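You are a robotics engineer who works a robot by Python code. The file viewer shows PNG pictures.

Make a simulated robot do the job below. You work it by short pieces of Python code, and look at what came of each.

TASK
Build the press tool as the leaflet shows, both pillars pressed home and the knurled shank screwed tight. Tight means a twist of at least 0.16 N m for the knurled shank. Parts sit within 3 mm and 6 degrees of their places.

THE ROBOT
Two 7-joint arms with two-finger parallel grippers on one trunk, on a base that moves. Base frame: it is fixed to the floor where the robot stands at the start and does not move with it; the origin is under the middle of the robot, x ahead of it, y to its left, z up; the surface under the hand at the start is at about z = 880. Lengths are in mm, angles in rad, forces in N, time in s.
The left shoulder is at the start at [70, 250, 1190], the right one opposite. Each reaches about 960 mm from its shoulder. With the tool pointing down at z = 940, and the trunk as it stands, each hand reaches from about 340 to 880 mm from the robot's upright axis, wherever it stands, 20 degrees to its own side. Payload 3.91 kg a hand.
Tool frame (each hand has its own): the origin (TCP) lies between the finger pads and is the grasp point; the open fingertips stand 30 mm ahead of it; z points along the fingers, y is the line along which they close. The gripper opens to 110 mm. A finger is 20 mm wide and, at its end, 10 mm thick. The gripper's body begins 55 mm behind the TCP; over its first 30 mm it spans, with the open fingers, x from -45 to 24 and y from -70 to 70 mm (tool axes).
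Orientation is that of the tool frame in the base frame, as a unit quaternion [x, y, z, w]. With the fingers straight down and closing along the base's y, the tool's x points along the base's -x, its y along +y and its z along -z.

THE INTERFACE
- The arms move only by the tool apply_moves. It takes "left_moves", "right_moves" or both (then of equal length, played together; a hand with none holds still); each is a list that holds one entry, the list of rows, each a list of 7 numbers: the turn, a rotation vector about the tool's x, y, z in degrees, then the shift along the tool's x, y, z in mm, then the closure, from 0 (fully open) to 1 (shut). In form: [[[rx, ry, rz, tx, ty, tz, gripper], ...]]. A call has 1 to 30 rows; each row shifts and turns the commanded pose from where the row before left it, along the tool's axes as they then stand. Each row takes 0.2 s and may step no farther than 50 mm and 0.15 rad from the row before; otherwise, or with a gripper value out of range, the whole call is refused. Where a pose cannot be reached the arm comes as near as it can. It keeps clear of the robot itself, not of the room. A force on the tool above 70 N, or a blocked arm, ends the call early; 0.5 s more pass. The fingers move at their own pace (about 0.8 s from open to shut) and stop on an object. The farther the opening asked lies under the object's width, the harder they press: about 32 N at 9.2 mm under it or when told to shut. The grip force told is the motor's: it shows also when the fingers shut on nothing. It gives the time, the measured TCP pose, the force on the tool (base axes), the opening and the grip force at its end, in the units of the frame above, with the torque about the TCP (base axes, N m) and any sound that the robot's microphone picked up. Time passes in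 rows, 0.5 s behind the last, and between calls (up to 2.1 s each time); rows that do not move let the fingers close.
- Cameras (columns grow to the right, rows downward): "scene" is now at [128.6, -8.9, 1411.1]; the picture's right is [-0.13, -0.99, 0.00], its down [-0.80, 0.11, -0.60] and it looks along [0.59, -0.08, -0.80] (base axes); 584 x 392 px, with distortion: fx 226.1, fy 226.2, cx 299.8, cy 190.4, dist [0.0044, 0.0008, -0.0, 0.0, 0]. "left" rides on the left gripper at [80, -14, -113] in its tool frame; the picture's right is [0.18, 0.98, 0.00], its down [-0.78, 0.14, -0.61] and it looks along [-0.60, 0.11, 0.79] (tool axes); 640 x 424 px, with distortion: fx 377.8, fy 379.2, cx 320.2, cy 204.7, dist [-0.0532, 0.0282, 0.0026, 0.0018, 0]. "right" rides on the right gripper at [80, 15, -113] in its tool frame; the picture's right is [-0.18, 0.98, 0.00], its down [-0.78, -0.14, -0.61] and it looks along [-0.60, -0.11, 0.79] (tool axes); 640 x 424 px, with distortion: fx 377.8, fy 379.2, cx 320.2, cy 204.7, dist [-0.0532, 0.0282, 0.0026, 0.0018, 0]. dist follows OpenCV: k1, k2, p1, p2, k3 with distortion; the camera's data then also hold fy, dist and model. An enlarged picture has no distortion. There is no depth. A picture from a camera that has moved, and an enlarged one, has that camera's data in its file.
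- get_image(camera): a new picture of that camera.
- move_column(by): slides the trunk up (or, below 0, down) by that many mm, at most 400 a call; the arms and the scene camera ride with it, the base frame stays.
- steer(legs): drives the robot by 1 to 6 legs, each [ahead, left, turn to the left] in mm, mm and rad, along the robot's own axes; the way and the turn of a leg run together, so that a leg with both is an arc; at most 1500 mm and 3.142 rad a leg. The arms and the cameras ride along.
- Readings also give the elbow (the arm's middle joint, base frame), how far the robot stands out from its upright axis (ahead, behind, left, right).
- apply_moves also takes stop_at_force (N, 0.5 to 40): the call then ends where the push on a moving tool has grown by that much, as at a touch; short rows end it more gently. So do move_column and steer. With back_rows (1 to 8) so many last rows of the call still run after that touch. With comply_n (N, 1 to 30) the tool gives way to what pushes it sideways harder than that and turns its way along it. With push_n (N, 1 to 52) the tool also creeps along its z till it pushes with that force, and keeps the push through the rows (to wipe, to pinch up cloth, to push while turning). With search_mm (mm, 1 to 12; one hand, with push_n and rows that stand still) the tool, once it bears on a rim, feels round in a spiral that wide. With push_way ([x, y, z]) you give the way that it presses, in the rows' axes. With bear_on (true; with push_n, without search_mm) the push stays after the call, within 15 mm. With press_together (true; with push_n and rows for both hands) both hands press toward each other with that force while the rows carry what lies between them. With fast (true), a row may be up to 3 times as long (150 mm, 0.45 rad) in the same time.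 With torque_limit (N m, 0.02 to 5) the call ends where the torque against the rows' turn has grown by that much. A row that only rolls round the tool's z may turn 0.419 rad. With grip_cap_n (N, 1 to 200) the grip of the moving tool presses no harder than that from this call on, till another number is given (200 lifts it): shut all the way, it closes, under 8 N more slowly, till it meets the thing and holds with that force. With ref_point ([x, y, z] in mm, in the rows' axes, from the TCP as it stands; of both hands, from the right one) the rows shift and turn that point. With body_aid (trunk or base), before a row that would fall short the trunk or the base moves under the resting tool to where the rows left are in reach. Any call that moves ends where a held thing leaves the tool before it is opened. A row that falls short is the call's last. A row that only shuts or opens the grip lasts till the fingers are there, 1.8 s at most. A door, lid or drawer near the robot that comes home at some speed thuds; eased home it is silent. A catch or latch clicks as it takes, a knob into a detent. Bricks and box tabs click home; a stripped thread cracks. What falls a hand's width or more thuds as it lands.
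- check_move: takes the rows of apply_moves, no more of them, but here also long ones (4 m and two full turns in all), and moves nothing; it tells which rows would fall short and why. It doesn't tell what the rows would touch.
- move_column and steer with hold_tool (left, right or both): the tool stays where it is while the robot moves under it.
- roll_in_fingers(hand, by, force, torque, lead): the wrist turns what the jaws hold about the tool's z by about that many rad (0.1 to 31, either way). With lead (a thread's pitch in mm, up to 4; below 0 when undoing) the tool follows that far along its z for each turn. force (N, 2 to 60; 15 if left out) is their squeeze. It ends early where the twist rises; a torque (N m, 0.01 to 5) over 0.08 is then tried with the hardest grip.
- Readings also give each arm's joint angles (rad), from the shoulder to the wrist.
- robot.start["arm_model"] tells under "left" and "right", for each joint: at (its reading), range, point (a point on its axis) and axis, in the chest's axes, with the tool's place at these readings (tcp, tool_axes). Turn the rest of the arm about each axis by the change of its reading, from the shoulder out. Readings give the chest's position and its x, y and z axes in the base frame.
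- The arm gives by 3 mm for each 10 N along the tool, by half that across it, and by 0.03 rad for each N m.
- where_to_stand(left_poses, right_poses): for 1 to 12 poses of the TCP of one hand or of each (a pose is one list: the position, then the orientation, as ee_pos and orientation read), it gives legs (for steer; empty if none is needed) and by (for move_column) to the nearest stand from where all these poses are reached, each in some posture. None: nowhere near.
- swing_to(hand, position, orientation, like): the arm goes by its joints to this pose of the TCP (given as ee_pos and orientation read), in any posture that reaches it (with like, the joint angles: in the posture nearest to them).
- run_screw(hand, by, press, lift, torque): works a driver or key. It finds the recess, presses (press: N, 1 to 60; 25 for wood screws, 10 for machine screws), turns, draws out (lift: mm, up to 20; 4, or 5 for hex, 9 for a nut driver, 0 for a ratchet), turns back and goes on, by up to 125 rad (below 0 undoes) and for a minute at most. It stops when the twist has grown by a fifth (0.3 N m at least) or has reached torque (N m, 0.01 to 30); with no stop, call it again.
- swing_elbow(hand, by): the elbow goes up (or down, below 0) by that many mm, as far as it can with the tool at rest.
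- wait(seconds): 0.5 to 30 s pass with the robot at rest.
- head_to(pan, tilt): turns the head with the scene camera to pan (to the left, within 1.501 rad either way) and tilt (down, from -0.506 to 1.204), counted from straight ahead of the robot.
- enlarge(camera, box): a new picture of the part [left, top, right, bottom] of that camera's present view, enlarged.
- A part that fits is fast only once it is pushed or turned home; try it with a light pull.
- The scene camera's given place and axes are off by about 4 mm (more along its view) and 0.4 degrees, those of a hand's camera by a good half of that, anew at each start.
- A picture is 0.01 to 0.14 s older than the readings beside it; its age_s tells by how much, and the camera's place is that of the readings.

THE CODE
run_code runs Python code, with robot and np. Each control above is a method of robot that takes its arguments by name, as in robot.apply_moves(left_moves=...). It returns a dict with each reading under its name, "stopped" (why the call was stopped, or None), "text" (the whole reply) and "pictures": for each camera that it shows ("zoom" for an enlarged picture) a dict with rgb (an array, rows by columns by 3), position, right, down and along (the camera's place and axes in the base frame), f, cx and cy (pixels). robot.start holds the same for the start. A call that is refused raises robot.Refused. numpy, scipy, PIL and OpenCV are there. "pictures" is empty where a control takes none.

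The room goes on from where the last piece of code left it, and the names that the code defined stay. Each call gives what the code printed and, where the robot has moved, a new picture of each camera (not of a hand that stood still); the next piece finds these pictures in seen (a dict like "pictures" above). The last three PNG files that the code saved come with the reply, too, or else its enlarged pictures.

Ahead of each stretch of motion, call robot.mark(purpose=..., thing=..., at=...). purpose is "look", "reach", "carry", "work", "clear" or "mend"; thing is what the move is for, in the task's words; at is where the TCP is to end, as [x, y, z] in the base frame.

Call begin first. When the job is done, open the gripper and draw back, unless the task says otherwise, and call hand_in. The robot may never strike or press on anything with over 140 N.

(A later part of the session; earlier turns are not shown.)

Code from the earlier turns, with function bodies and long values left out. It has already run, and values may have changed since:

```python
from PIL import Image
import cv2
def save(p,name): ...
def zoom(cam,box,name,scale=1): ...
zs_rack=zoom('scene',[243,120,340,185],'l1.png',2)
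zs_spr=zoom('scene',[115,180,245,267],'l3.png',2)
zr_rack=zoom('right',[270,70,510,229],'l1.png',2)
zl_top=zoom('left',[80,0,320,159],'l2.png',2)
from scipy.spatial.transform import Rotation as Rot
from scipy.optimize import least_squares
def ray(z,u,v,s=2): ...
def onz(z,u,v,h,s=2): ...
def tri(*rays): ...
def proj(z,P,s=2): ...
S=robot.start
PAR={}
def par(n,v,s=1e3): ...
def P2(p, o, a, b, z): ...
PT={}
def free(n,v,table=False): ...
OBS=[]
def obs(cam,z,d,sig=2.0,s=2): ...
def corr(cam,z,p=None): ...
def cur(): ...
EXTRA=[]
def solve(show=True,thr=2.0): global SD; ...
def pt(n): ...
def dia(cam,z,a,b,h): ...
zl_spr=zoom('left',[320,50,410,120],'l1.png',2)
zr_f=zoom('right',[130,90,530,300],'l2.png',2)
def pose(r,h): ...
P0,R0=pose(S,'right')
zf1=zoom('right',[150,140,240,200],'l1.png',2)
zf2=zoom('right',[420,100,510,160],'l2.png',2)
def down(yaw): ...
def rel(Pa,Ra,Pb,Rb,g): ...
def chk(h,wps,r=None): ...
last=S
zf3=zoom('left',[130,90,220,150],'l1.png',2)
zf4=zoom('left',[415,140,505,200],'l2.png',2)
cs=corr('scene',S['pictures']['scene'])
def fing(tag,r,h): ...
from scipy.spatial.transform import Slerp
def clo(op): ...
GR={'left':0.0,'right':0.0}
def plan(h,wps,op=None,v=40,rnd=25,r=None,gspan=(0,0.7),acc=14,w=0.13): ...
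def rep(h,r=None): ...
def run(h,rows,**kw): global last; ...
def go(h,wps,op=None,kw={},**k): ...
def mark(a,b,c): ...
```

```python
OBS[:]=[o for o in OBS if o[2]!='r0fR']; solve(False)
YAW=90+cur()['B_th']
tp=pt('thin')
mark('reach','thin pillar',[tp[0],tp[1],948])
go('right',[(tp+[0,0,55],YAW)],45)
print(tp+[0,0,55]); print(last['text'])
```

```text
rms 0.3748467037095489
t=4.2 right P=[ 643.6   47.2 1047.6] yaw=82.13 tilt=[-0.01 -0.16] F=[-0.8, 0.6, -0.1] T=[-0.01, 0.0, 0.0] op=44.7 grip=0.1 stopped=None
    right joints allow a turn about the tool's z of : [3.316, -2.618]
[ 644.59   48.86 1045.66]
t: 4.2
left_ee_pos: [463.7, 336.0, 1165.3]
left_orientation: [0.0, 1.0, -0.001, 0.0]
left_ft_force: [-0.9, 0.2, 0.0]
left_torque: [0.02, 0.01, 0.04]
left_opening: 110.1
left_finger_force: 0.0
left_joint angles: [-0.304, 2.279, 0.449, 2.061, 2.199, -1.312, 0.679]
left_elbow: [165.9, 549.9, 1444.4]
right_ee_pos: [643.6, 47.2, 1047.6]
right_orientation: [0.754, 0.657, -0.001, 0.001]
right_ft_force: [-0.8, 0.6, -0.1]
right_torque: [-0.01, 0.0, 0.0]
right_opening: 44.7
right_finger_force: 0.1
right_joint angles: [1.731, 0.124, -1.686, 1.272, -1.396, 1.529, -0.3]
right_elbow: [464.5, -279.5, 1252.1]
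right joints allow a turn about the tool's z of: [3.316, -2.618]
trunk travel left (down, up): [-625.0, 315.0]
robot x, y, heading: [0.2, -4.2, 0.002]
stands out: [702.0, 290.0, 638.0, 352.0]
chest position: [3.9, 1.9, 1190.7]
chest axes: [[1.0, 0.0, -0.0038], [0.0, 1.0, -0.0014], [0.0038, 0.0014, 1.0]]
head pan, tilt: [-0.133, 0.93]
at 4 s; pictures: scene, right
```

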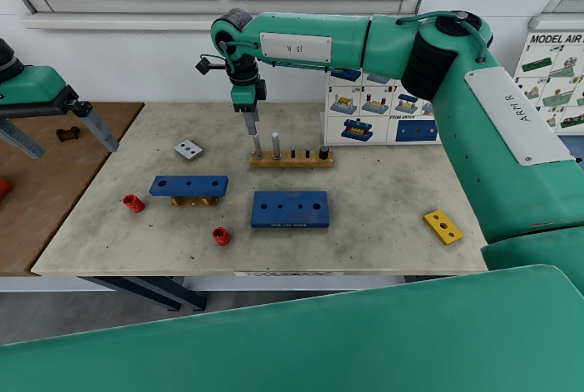

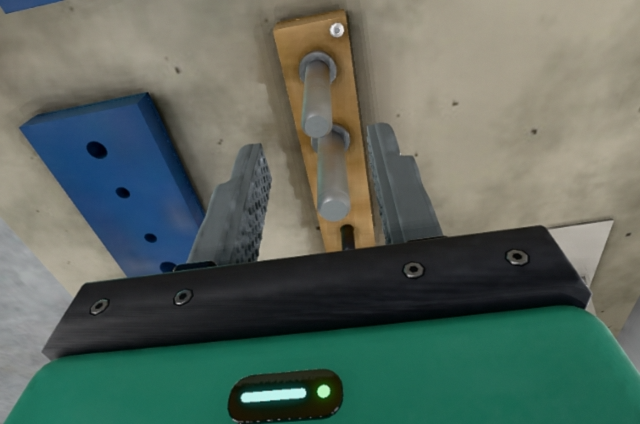

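```python
rA=last
za1=zoom('right',[230,0,410,130],'l1.png',2)
za2=zoom('right',[10,80,250,280],'l2.png',2)
za3=zoom('right',[230,105,410,235],'l3.png',2)
P,R=pose(last,'right');print(R.inv().apply(za1['position']-P), za1['position'])
print(seen['scene']['position'],seen['scene']['along'])
```

```text
[  82.87   13.26 -114.03] [ 668.1  127.8 1161.4]
[ 129.3   -7.8 1411.7] [ 0.59 -0.08 -0.8 ]
at 4 s; pictures: l1.png, l2.png, l3.png
```

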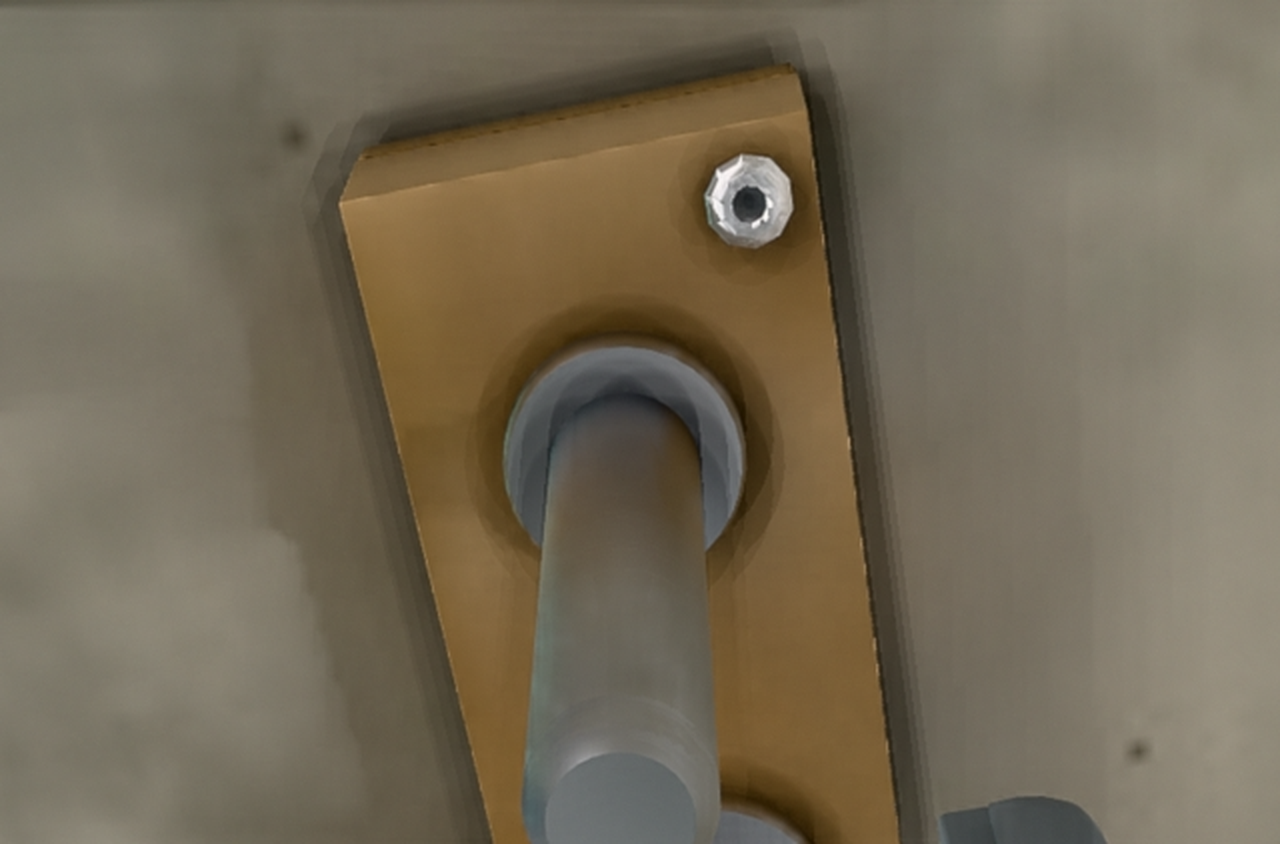

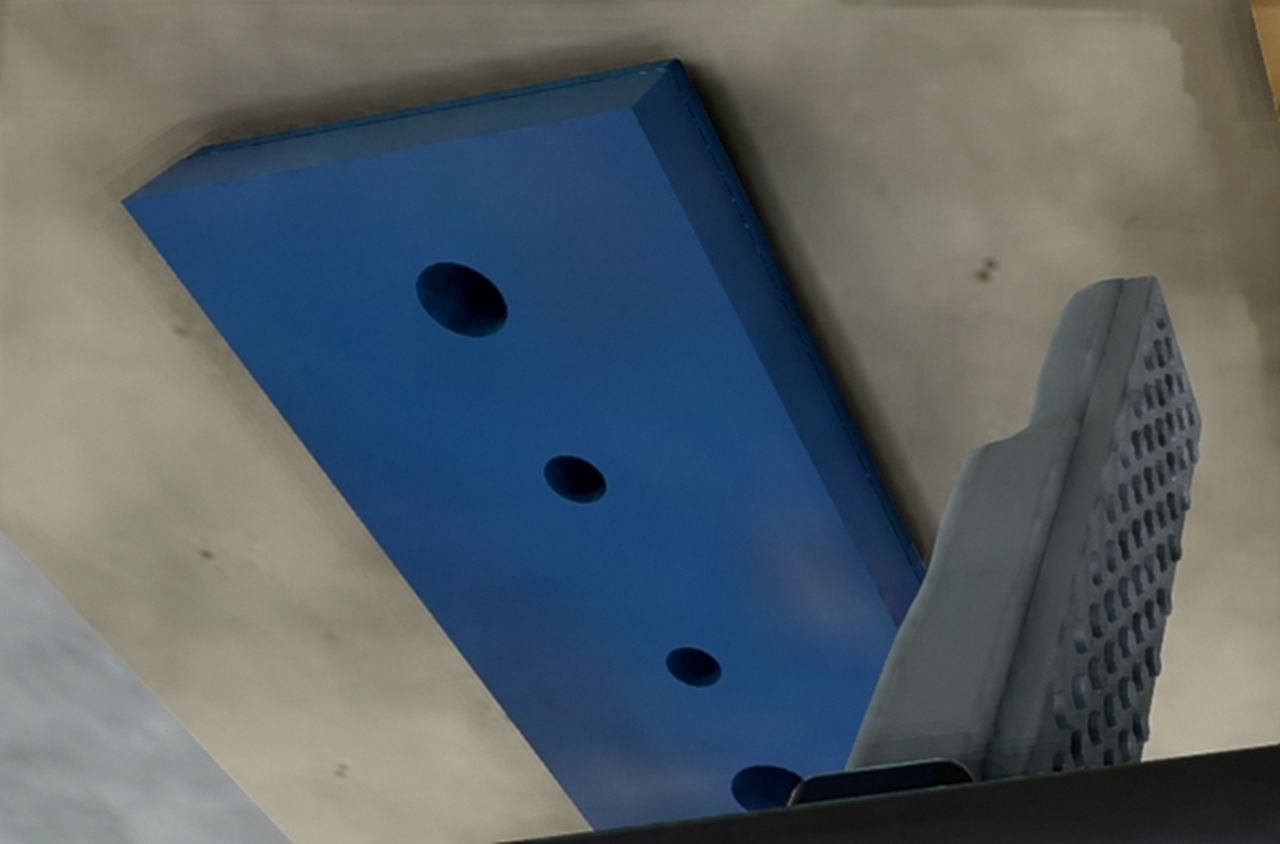

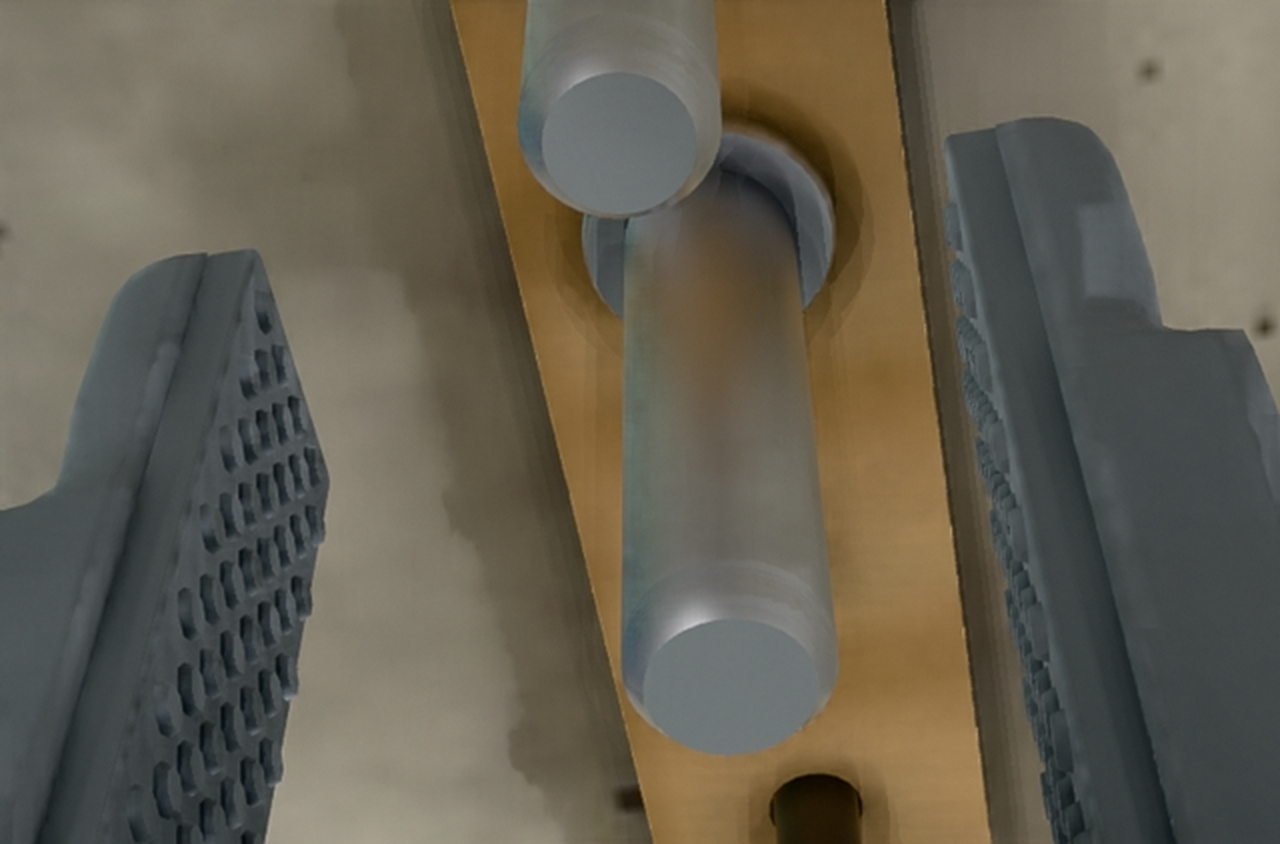

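```python
def camR(z):
    Rm=np.array([z['right'],z['down'],z['along']]).T;U,_,Vt=np.linalg.svd(Rm);return Rot.from_matrix(U@Vt)
for r_,z_,h_ in [(S,zr_rack,'right'),(rA,za1,'right'),(S,zl_top,'left')]:
    P,R=pose(r_,h_);print((R.inv()*camR(z_)).as_matrix().T.round(4).tolist(), np.degrees((R.inv()*camR(z_)).as_rotvec()))
MN={'right':(np.array([80,15,-113.]),Rot.concatenate([pose(S,'right')[1].inv()*camR(zr_rack),pose(rA,'right')[1].inv()*camR(za1)]).mean()),
    'left':(np.array([80,-14,-113.]),pose(S,'left')[1].inv()*camR(zl_top))}
ST={}
def v3(p,n): return np.array([p[n+'0'],p[n+'1'],p[n+'2']])
def station(name,h,r,z):
    P,R=pose(r,h);ST[name]=dict(h=h,P=P,R=R,cP=np.array(z['position']),cR=camR(z),op=r[h+'_opening'])
    for i in range(3): par(f'{name}_t{i}',0,1.2);par(f'{name}_r{i}',0,0.15)
def tool(name,p=None):
    p=p or cur();s=ST[name];return s['P']+v3(p,name+'_t'),Rot.from_rotvec(np.radians(v3(p,name+'_r')))*s['R']
def mount(h,p):
    m,Rm=MN[h];return m+Rm.apply(v3(p,h+'_t')),Rm*Rot.from_rotvec(np.radians(v3(p,h+'_r')))
corr_old=corr
def corr(cam,z,p=None):
    p=p or cur()
    if cam=='scene': return corr_old(cam,z,p)
    if cam in ('tright','tleft'): P,R=np.zeros(3),Rot.identity();h=cam[1:]
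    else: P,R=tool(cam,p);h=ST[cam]['h']
    m,Rm=mount(h,p);M=(R*Rm).as_matrix()
    o=dict(z);o.update(position=P+R.apply(m),right=M[:,0],down=M[:,1],along=M[:,2]);return o
def camres(p):
    r=[]
    for n,s in ST.items():
        P,R=tool(n,p);m,Rm=MN[s['h']]
        r+=list((P+R.apply(m)-s['cP'])/1.2)+list(np.degrees(((R*Rm)*s['cR'].inv()).as_rotvec())/0.15)
    return r
EXTRA[:]=[camres]
station('R0','right',S,zr_rack);station('L0','left',S,zl_top);station('RA','right',rA,za1)
def fing(tag,op):
    for a,sx in (('n',1),('f',-1)):
        for b,sy in (('L',-1),('R',1)):
            PT[tag+a+b]=lambda p,sx=sx,sy=sy:np.array([sx*p['fw'],sy*(op/2+p['fg']),p['fz']])
fing('r0',109.9);fing('l0',110.1);fing('rA',44.7)
for i,o in enumerate(OBS):
    if o[0] in('right','left'):
        OBS[i]=(('t'+o[0]) if o[2][:2] in('r0','l0') else {'right':'R0','left':'L0'}[o[0]],)+o[1:]
par('thin_b',0,0.5);par('thick_b',0,0.5)
PT['thin']=lambda p:P2(p,'R',p['R_thin'],p['thin_b'],p['Pz']);PT['thick']=lambda p:P2(p,'R',p['R_thick'],p['thick_b'],p['Pz'])
par('Cz',907);PT['thinC']=lambda p:P2(p,'R',p['R_thin'],0,p['Cz'])
obs('RA',za1,dict(RFL=(340,203),RBL=(807,110),scrL=(749,202)),3);obs('RA',za1,dict(thinC=(624,460)),6)
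obs('RA',za2,dict(BFL=(122,202),BBL=(633,107),BBLb=(678,58),BhL=(462,299),BdL=(575,479),BdR=(693,667)),2)
obs('RA',za3,dict(thin=(620,143),thick=(730,686)),3)
obs('tright',za3,dict(rAnL=(256,248),rAfL=(330,478),rAnR=(945,135)),4)
solve()
print(mount('right',cur())[0],mount('left',cur())[0])
P,R=tool('RA');print(P,R.inv().apply(pt('thin')-P),R.inv().apply(pt('thinC')-P))
z=zoom('scene',[318,35,400,90],'l1.png',2)
```

```text
[[-0.1795, 0.9838, 0.0013], [-0.7768, -0.141, -0.6138], [-0.6037, -0.1112, 0.7894]] [-27.47 -33.07  96.23]
[[-0.1757, 0.9844, -0.0025], [-0.7748, -0.1398, -0.6166], [-0.6073, -0.1064, 0.7873]] [-27.85 -33.02  96.05]
[[0.1764, 0.9843, 0.001], [-0.7777, 0.14, -0.6129], [-0.6034, 0.1074, 0.7902]] [-31.35 -26.31  76.71]
rms 0.3784691847959216
scene_t0=-0.42±1.16, scene_r0=-0.32±0.11, scene_t1=0.79±1.36, scene_r1=0.07±0.09, scene_t2=-4.58±1.55, scene_r2=0.14±0.08, left_t0=-0.87±0.42, left_r0=-0.02±0.12, left_t1=-0.18±0.74, left_r1=0.03±0.13, left_t2=2.77±1.05, left_r2=0.09±0.09, right_t0=0.76±0.34, right_r0=-0.02±0.12, right_t1=-1.07±0.75, right_r1=0.02±0.10, right_t2=-5.49±1.13, right_r2=-0.07±0.09, zt=881.73±1.62, B_x=447.10±0.69, B_y=-25.59±0.74, B_th=-7.62±0.12, B_L=99.42±0.29, B_W=49.75±0.20, B_h=23.20±0.41, ph=69.82±0.23, dh=26.91±0.15, T_x=532.27±0.68, T_y=234.77±0.69, T_th=-7.59±0.11, T_L=95.48±0.27, T_W=26.58±0.14, T_z=940.70±1.49, T_h=19.33±0.34, R_x=629.75±0.76, R_y=-50.16±0.79, R_th=-7.72±0.13, R_L=129.39±0.39, R_W=23.71±0.17, R_z=905.04±1.63, R_thin=99.99±0.42, R_thick=44.97±0.36, R_d1=-5.18±0.38, R_d2=-49.87±0.39, R_s=-99.39±0.46, Pz=992.50±1.46, Dz=934.79±1.62, Sz=938.83±1.68, D_x=720.99±1.03, D_y=282.71±0.85, D_th=-45.54±0.16, D_L=41.63±0.16, D_W=26.65±0.13, D_h=13.11±0.33, Y_x=343.65±1.16, Y_y=-408.24±1.68, Y_th=-75.34±0.24, Y_h=12.86±0.50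, scrR_x=595.76±1.50, scrR_y=-168.95±1.13, scrR_z=908.76±2.51, scrL_x=662.95±0.81, scrL_y=69.21±0.73, scrL_z=907.47±1.72, scrT_x=504.67±0.81, scrT_y=238.38±0.76, scrT_z=888.33±1.75, spA_x=540.01±0.73, spA_y=73.53±0.71, spB_x=592.45±0.90, spB_y=-109.92±0.93, spC_x=538.36±0.79, spC_y=-37.86±0.80, fw=9.72±0.11, fg=0.87±0.23, fz=30.22±1.12, sp1_x=513.45±1.25, sp1_y=387.56±1.28, sp1_z=923.79±2.39, R0_t0=-0.10±0.69, R0_r0=-0.04±0.09, R0_t1=0.88±0.76, R0_r1=0.08±0.09, R0_t2=1.39±0.76, R0_r2=-0.08±0.08, L0_t0=-0.36±0.69, L0_r0=0.01±0.09, L0_t1=-0.28±0.76, L0_r1=-0.01±0.09, L0_t2=0.10±0.70, L0_r2=0.02±0.09, RA_t0=-0.25±0.77, RA_r0=-0.09±0.10, RA_t1=1.11±0.72, RA_r1=-0.04±0.10, RA_t2=0.42±0.70, RA_r2=0.11±0.08, thin_b=0.21±0.27, thick_b=0.06±0.27, Cz=908.23±2.64
[  84.02   16.49 -116.67] [  78.31  -14.59 -110.7 ]
[ 643.35   48.31 1048.02] [ 0.82 -0.1  55.52] [  1.19  -0.4  139.79]
at 4 s; pictures: l1.png
```

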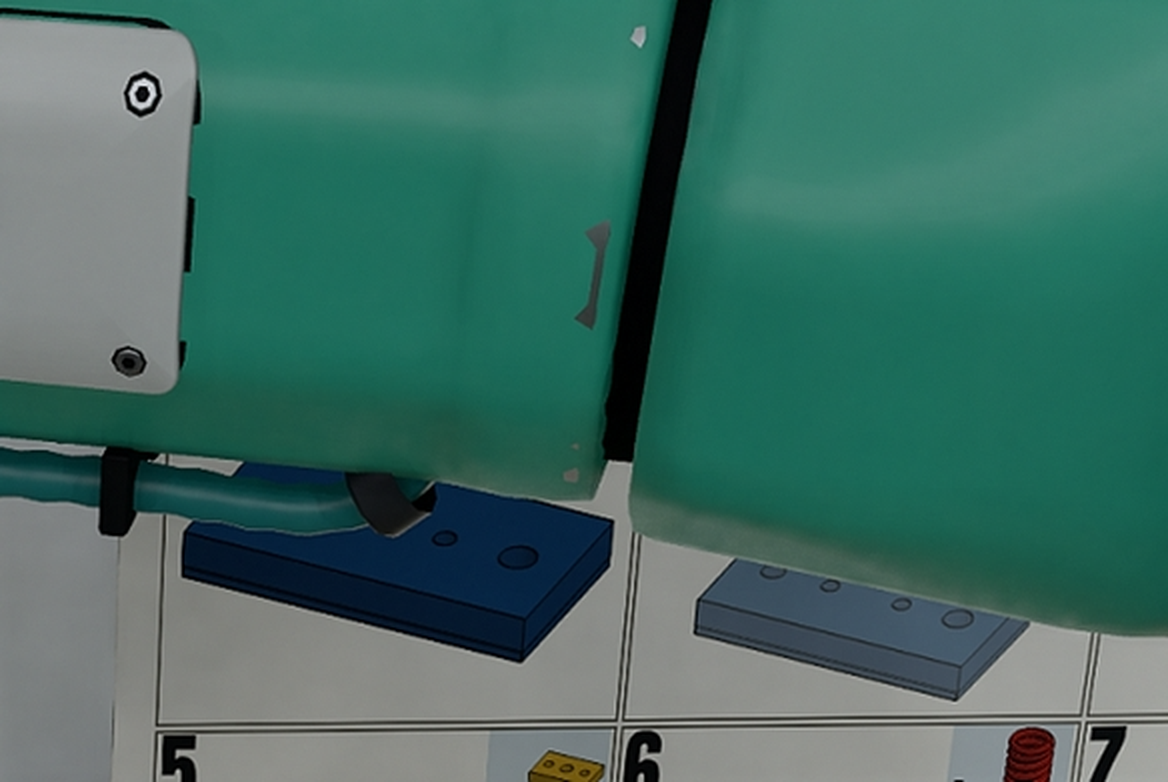

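```python
PAR['ph'][1:]=[70,0.1];PAR['B_L'][1:]=[100,0.2];PAR['dh'][1:]=[27,0.1]
solve(False);p=cur();print({k:round(p[k],2) for k in ['zt','B_h','Pz','R_z','fz','B_th']})
EST={}
def setest(h,name): EST[h]=tool(name)
def fake(h):
    P,R=EST[h];return {h+'_ee_pos':P,h+'_orientation':R.as_quat()}
def run(h,rows,**kw):
    global last
    P,R=EST[h]
    for i in range(0,len(rows),30):
        last=robot.apply_moves(**{h+'_moves':[rows[i:i+30]]},**kw); GR[h]=rows[i:i+30][-1][6]
        if last['stopped']:break
    for x in rows: P=P+R.apply(x[3:6]);R=R*Rot.from_rotvec(np.radians(x[:3]))
    if last['stopped'] or any(k in kw for k in('push_n','comply_n')): EST[h]=pose(last,h)
    else: EST[h]=(P,R)
    rep(h);print('   reading - planned',pose(last,h)[0]-P);return last
def go(h,wps,op=None,kw={},tail=[],**k): return run(h,plan(h,wps,op,r=fake(h),**k)+tail,**kw)
def still(op,n=1): return [[0,0,0,0,0,0,clo(op)] for _ in range(n)]
setest('right','RA');setest('left','L0')
YAW=90+p['B_th']
tp=(pt('thin')+pt('thinC'))/2;G=np.array([tp[0],tp[1],p['Pz']-45]);print(G)
go('right',[(G,YAW)],32,v=30,tail=still(0,1))
```

```text
rms 0.37886292504175423
{'zt': np.float64(880.71), 'B_h': np.float64(23.3), 'Pz': np.float64(991.84), 'R_z': np.float64(904.05), 'fz': np.float64(30.23), 'B_th': np.float64(-7.63)}
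[643.68  48.77 946.84]
t=6.1 right P=[643.8  48.6 947. ] yaw=82.13 tilt=[0.1  0.24] F=[3.5, -0.7, 0.9] T=[-0.06, -0.13, 0.02] op=15.5 grip=32.3 stopped=None
    right joints allow a turn about the tool's z of : [3.316, -2.618]
   reading - planned [ 0.12 -0.17  0.16]
at 6 s; pictures: scene, right
```

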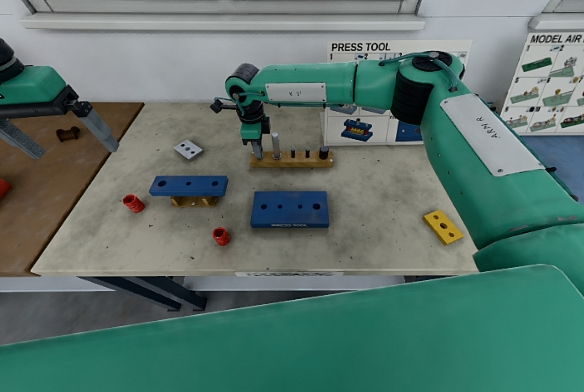

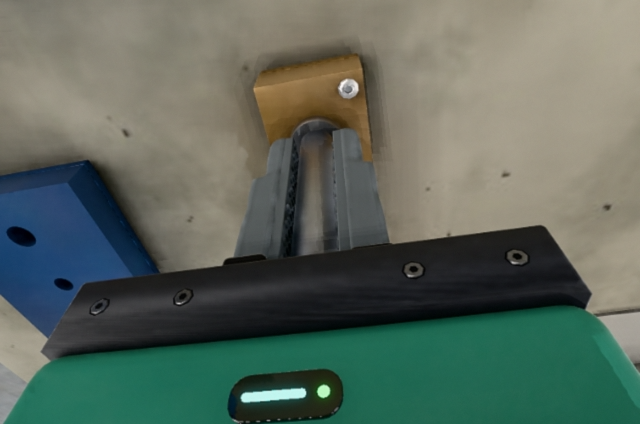

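```python
rB=last
zb1=zoom('right',[230,45,410,164],'l1.png',2)
zb2=zoom('right',[0,130,210,300],'l2.png',2)
```

```text
at 6 s; pictures: l1.png, l2.png
```

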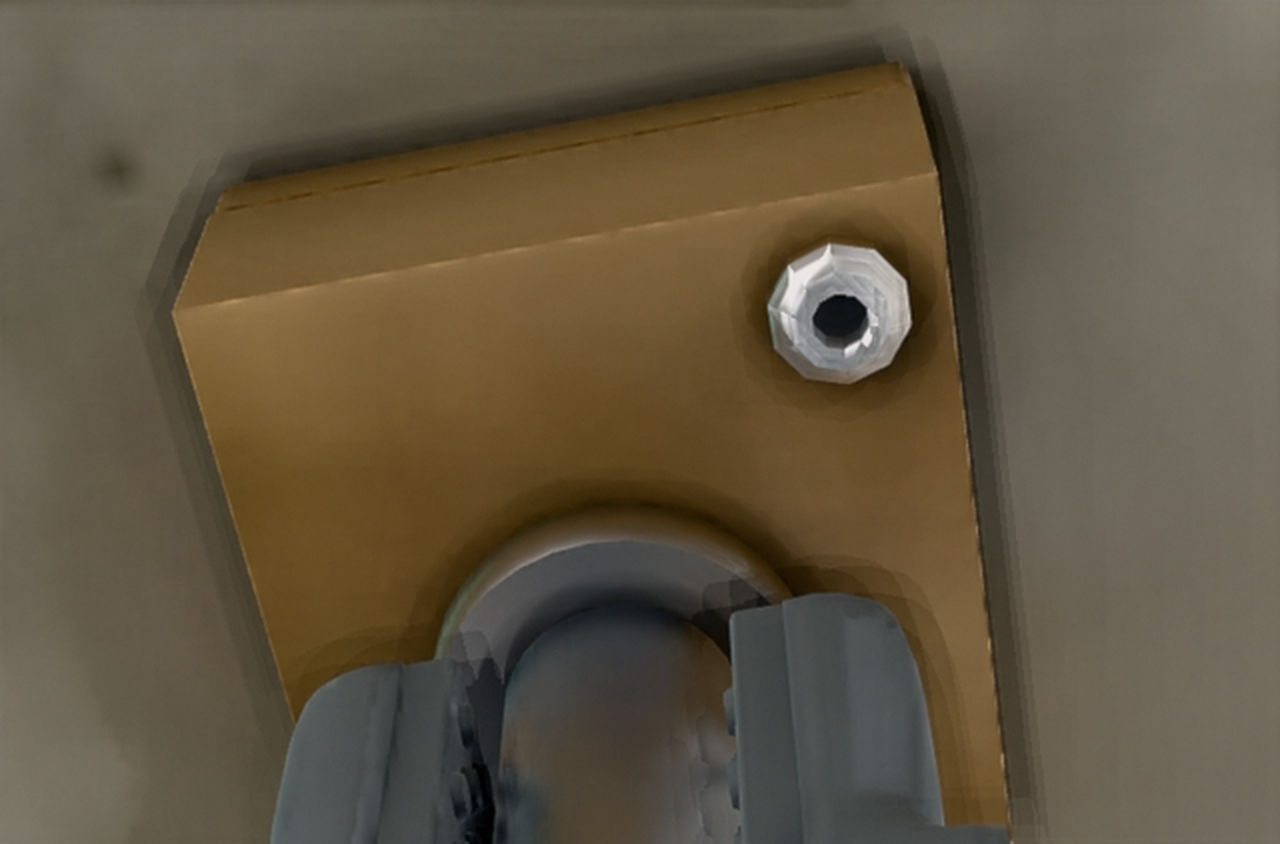

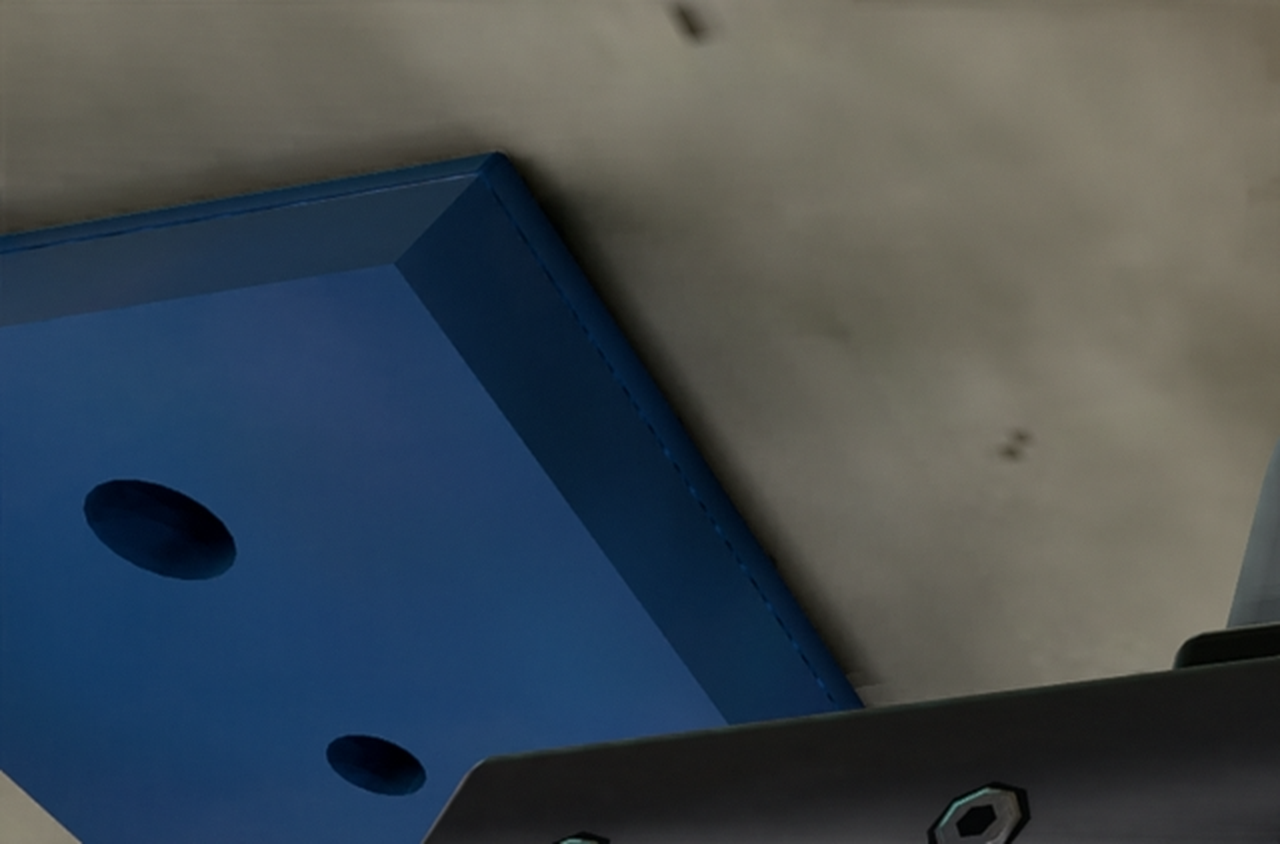

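```python
station('RB','right',rB,zb1)
obs('RB',zb1,dict(RFL=(173,312),RBL=(937,174),scrL=(839,316)),4)
obs('RB',zb2,dict(BBL=(396,263),BhL=(159,529),BdL=(376,765),spA=(688,22)),3)
solve(False);p=cur();print({k:round(p[k],2) for k in ['zt','B_h','Pz','R_z','fz','B_th']},mount('right',p)[0],tool('RB')[0])
P,R=EST['right']
H=pt('BhL');T=np.array([H[0],H[1],P[2]+34]);print(T)
mark('carry','thin pillar',[H[0],H[1],P[2]])
go('right',[(P+[0,0,58],YAW),(T+[0,0,22],YAW),(T,YAW)],rnd=[24,22],v=36)
rC=last
zc1=zoom('right',[220,30,420,162],'l1.png',2)
zc2=zoom('right',[130,0,520,260],'l2.png',2)
zc3=zoom('scene',[235,150,335,235],'l3.png',2)
```

```text
rms 0.37644376348084213
{'zt': np.float64(880.47), 'B_h': np.float64(23.29), 'Pz': np.float64(991.69), 'R_z': np.float64(903.93), 'fz': np.float64(30.17), 'B_th': np.float64(-7.64)} [  84.05   16.49 -116.84] [642.83  49.03 947.71]
[456.34  43.52 980.84]
t=8.3 right P=[454.4  44.1 979.9] yaw=82.30 tilt=[-0.23  0.26] F=[0.7, 0.2, -1.4] T=[0.02, -0.04, -0.01] op=15.5 grip=31.7 stopped=None
    right joints allow a turn about the tool's z of : [2.793, -3.142]
   reading - planned [-1.94  0.58 -0.94]
at 8 s; pictures: scene, right, l1.png, l2.png, l3.png
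```

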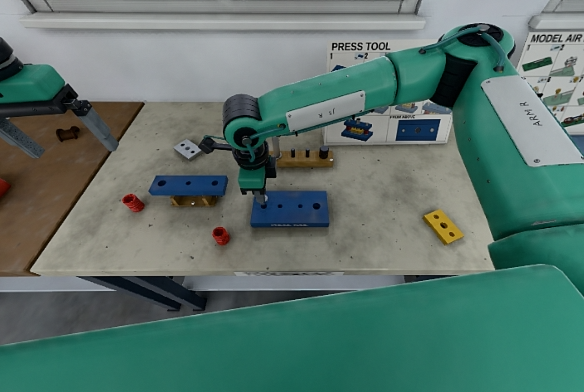

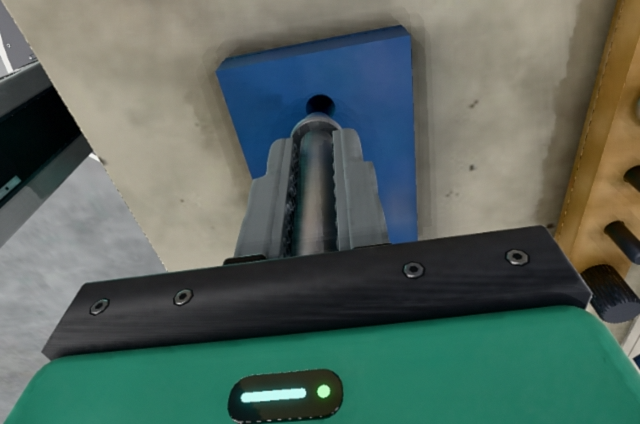

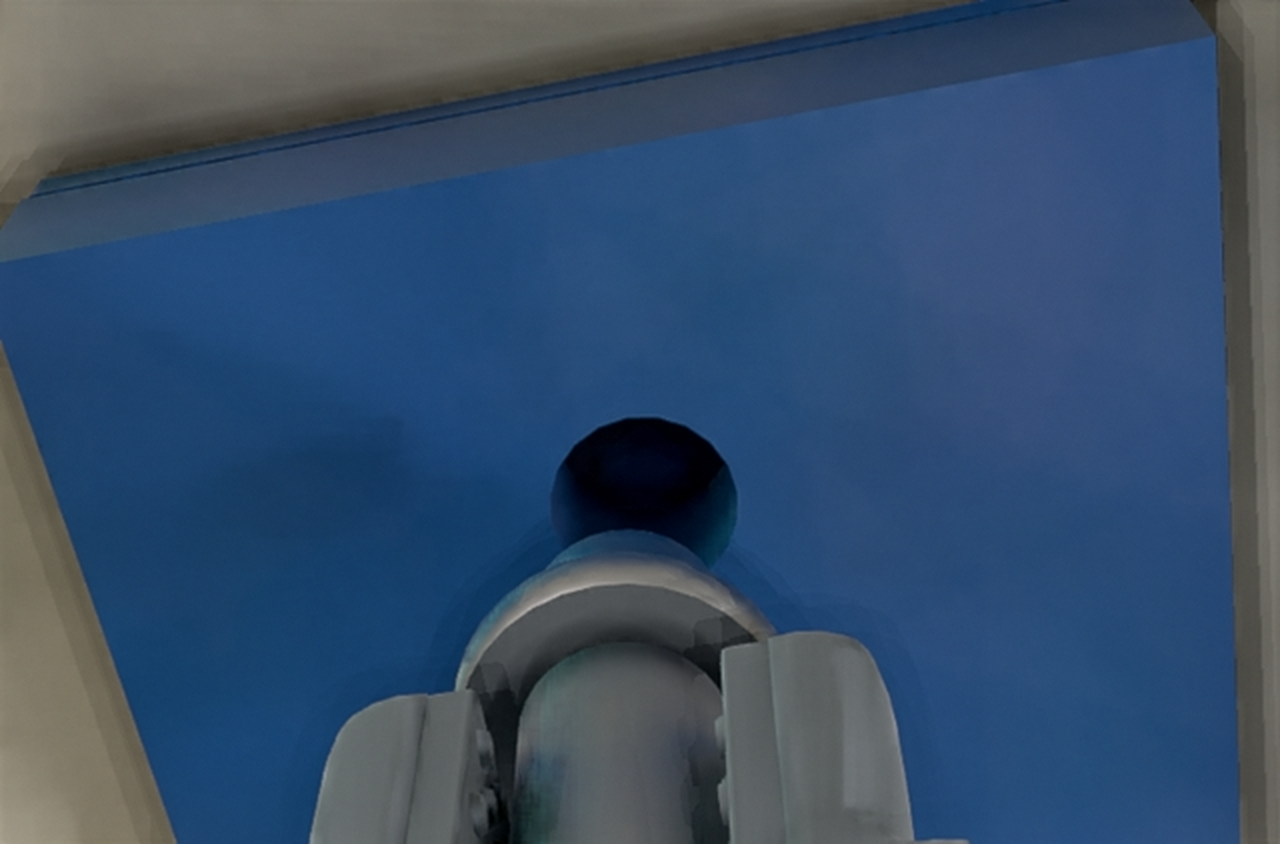

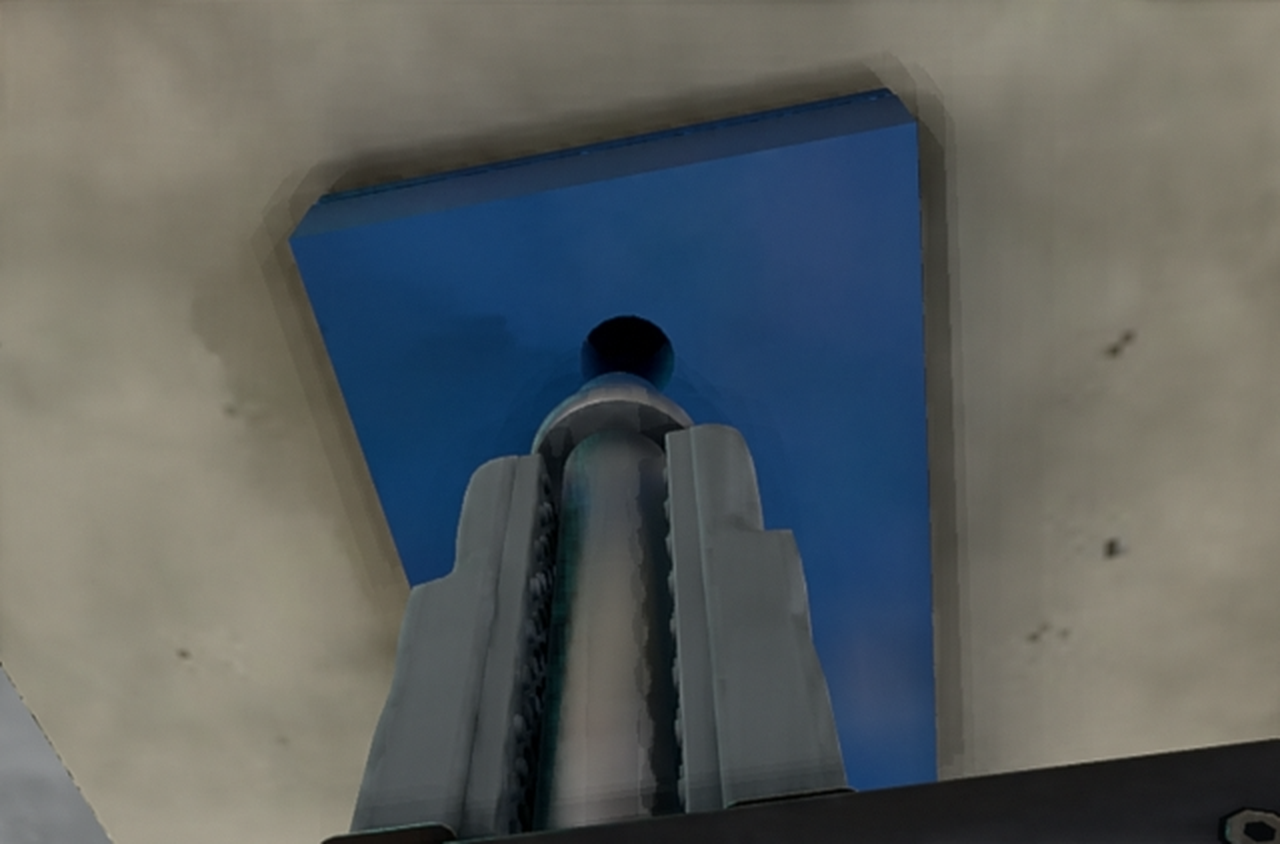

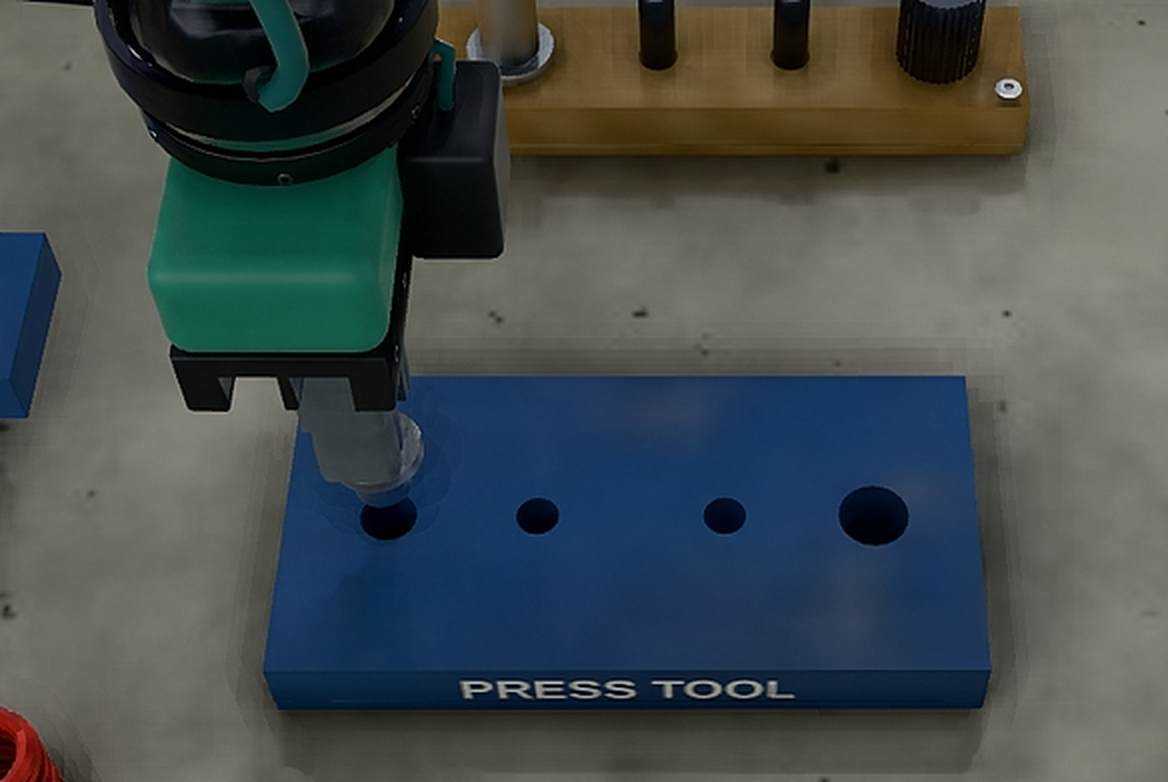

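```python
station('RC','right',rC,zc1)
obs('RC',zc2,dict(BFL=(289,239),BBL=(916,121),spC=(1112,548)),2)
obs('RC',zc1,dict(BhL=(644.5,503),BBL=(1215,37)),3)
solve(False);p=cur();print({k:round(p[k],2) for k in ['zt','B_h','Pz','R_z','fz','B_th']},mount('right',p)[0],tool('RC')[0])
def intool(name,X):
    P,R=tool(name);return R.inv().apply(np.array(X)-P)
print('hole in tool',intool('RC',pt('BhL')), 'collar at grasp',intool('RB',pt('thinC')),'top',intool('RB',pt('thin')))
def circ(c,pts,h,r=None,s=2):
    Q=np.array([onz(c,u,v,h,s)[:2] for u,v in pts])
    if r is None:
        so=least_squares(lambda x:np.linalg.norm(Q-x[:2],axis=1)-x[2],[*Q.mean(0),10])
    else:
        best=None
        for d in [(r,0),(-r,0),(0,r),(0,-r)]:
            so=least_squares(lambda x:np.linalg.norm(Q-x[:2],axis=1)-r,Q.mean(0)+d)
            if best is None or so.cost<best.cost:best=so
        so=best
    return so.x,np.abs(so.fun).max().round(2)
def draw(z,c,circles,name,s=2,pts=[]):
    im=np.array(Image.fromarray(z['rgb']).resize((z['rgb'].shape[1]*s,z['rgb'].shape[0]*s),Image.LANCZOS))
    for C,r in circles:
        for a in np.linspace(0,2*np.pi,48,endpoint=False):
            u=proj(c,np.array(C)+[r*np.cos(a),r*np.sin(a),0],s);cv2.circle(im,tuple(int(round(x)) for x in u),2,(255,255,0),-1)
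    for Q in pts:
        u=proj(c,Q,s);cv2.circle(im,tuple(int(round(x)) for x in u),3,(255,0,255),-1)
    Image.fromarray(im).save(name)
ct=corr('tright',zc1)
for h in (38,39,40,41):
    print(h,circ(ct,[(468,682),(490,641),(550,598),(625,583),(700,597),(752,632)],h),circ(ct,[(520,715),(545,672),(620,642),(690,665)],h,8))
hh=intool('RC',pt('BhL'))
draw(zc1,ct,[(hh,8.2),([0.3,0,39.5],13),([0.3,0,39.5],8),([0.3,0,59],8)],'l1.png')
```

```text
rms 0.3761552598260401
{'zt': np.float64(880.16), 'B_h': np.float64(23.33), 'Pz': np.float64(991.44), 'R_z': np.float64(903.64), 'fz': np.float64(30.13), 'B_th': np.float64(-7.66)} [  84.06   16.46 -116.88] [454.91  43.41 981.36]
hole in tool [ 0.36  1.59 77.87] collar at grasp [-0.28  0.84 40.76] top [ -0.03   1.06 -43.91]
38 (array([-0.26,  0.14, 12.44]), np.float64(0.1)) (array([-0.49, -0.11]), np.float64(0.1))
39 (array([-0.8 ,  0.04, 12.53]), np.float64(0.1)) (array([-0.97, -0.22]), np.float64(0.09))
40 (array([-1.35, -0.07, 12.61]), np.float64(0.1)) (array([-1.45, -0.34]), np.float64(0.08))
41 (array([-1.89, -0.17, 12.69]), np.float64(0.1)) (array([-1.94, -0.46]), np.float64(0.06))
at 8 s; pictures: l1.png
```

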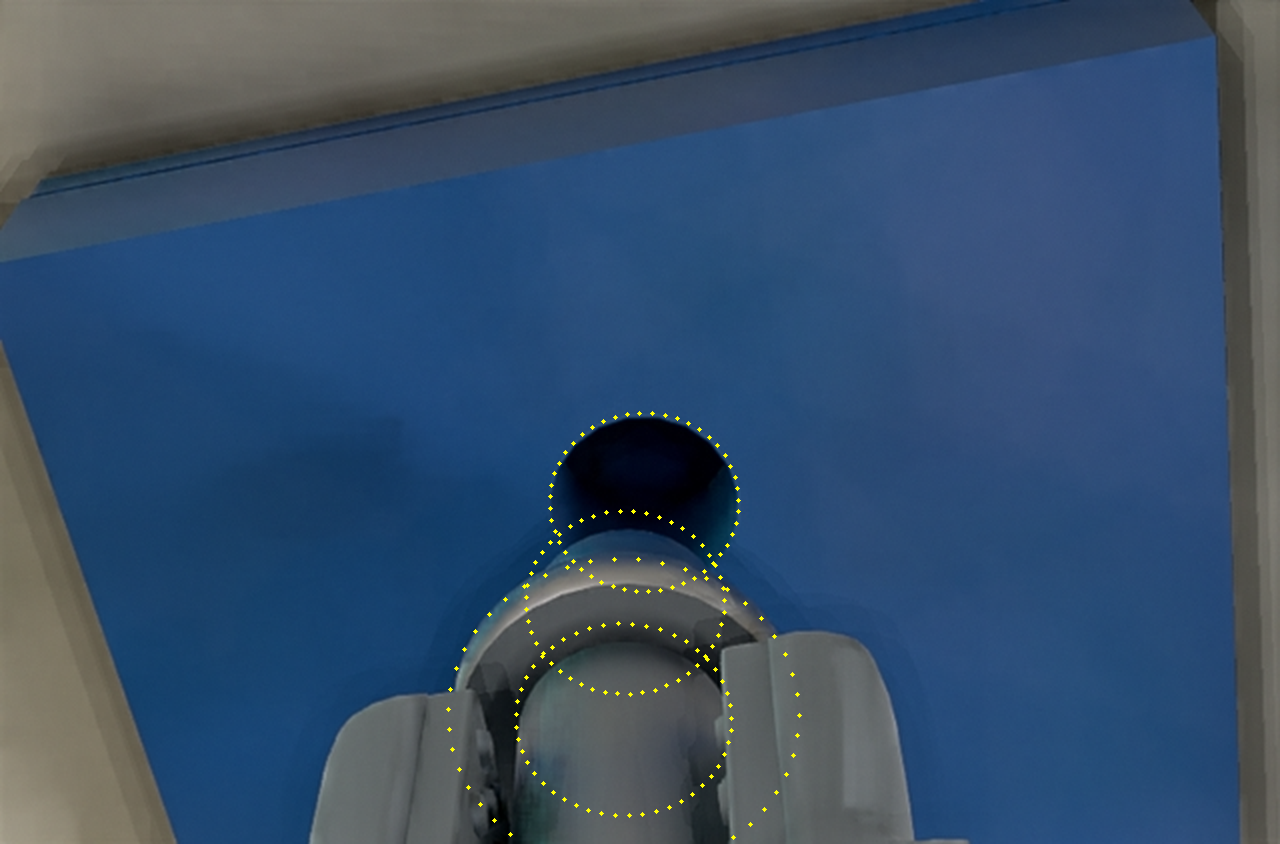

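```python
setest('right','RC')
P,R=EST['right'];H=pt('BhL');Rd=down(YAW)
off=np.array([-0.5,-0.1,43.8])   # collar's underside in the tool frame
home=H-Rd.apply(off);print(home,P)
mark('work','thin pillar',home)
go('right',[(home+[0,0,21],YAW),(home+[0,0,-1],YAW)],rnd=2,v=5,kw=dict(stop_at_force=12))
print(last['text'][:300])
```

```text
[456.39  44.27 947.29] [454.91  43.41 981.36]
t=10.2 right P=[457.6  44.6 963.3] yaw=82.87 tilt=[0.41 0.06] F=[1.2, 0.0, -1.0] T=[0.03, 0.02, 0.01] op=15.5 grip=32.0 stopped=stopped in row 7 (right hand): the force on the tool changed by as much as was asked; the commanded pose now lies on the row's line, as far along as the tool got
    right joints allow a turn about the tool's z of : [2.793, -3.142]
    stopped in row 7 (right hand) : the force on the tool changed by as much as was asked; the commanded pose now lies on the row's line, as far along as the tool got
   reading - planned [ 1.21  0.33 17.01]
t: 10.2
left_ee_pos: [464.3, 335.8, 1165.3]
left_orientation: [0.0, 1.0, -0.001, 0.0]
left_ft_force: [0.3, 0.3, 0.1]
left_torque: [0.0, 0.0, 0.01]
left_opening: 110.1
left_finger_force: 0.0
left_joint angles: [-0.302, 2.281, 0.45, 2.058, 2.201, -1.316, 0.677]
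left_elbow: [168.8, 546.6, 1437.3]
right
at 10 s; pictures: scene, right
```

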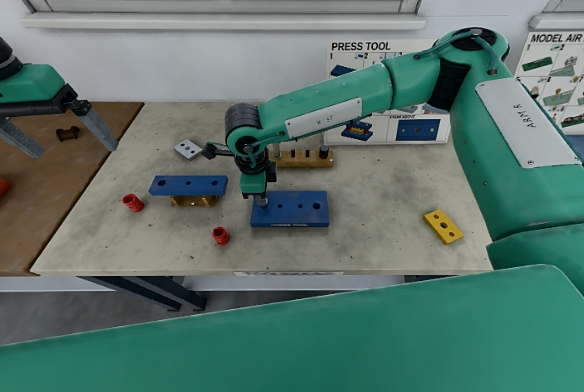

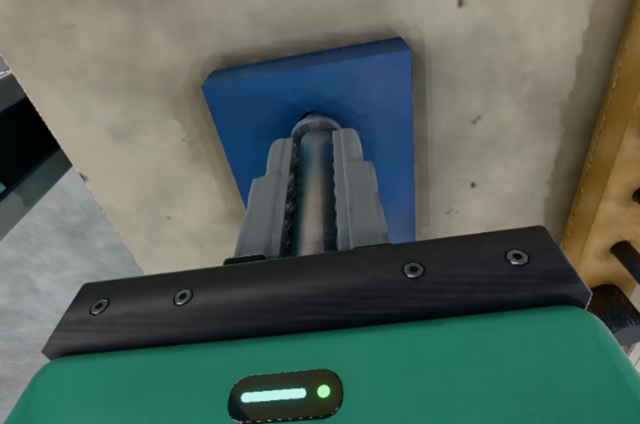

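```python
rD=last
zd1=zoom('right',[255,80,375,160],'l1.png',2)
zd2=zoom('right',[130,0,520,260],'l2.png',2)
zd3=zoom('scene',[235,175,300,225],'l3.png',2)
```

```text
at 10 s; pictures: l1.png, l2.png, l3.png
```

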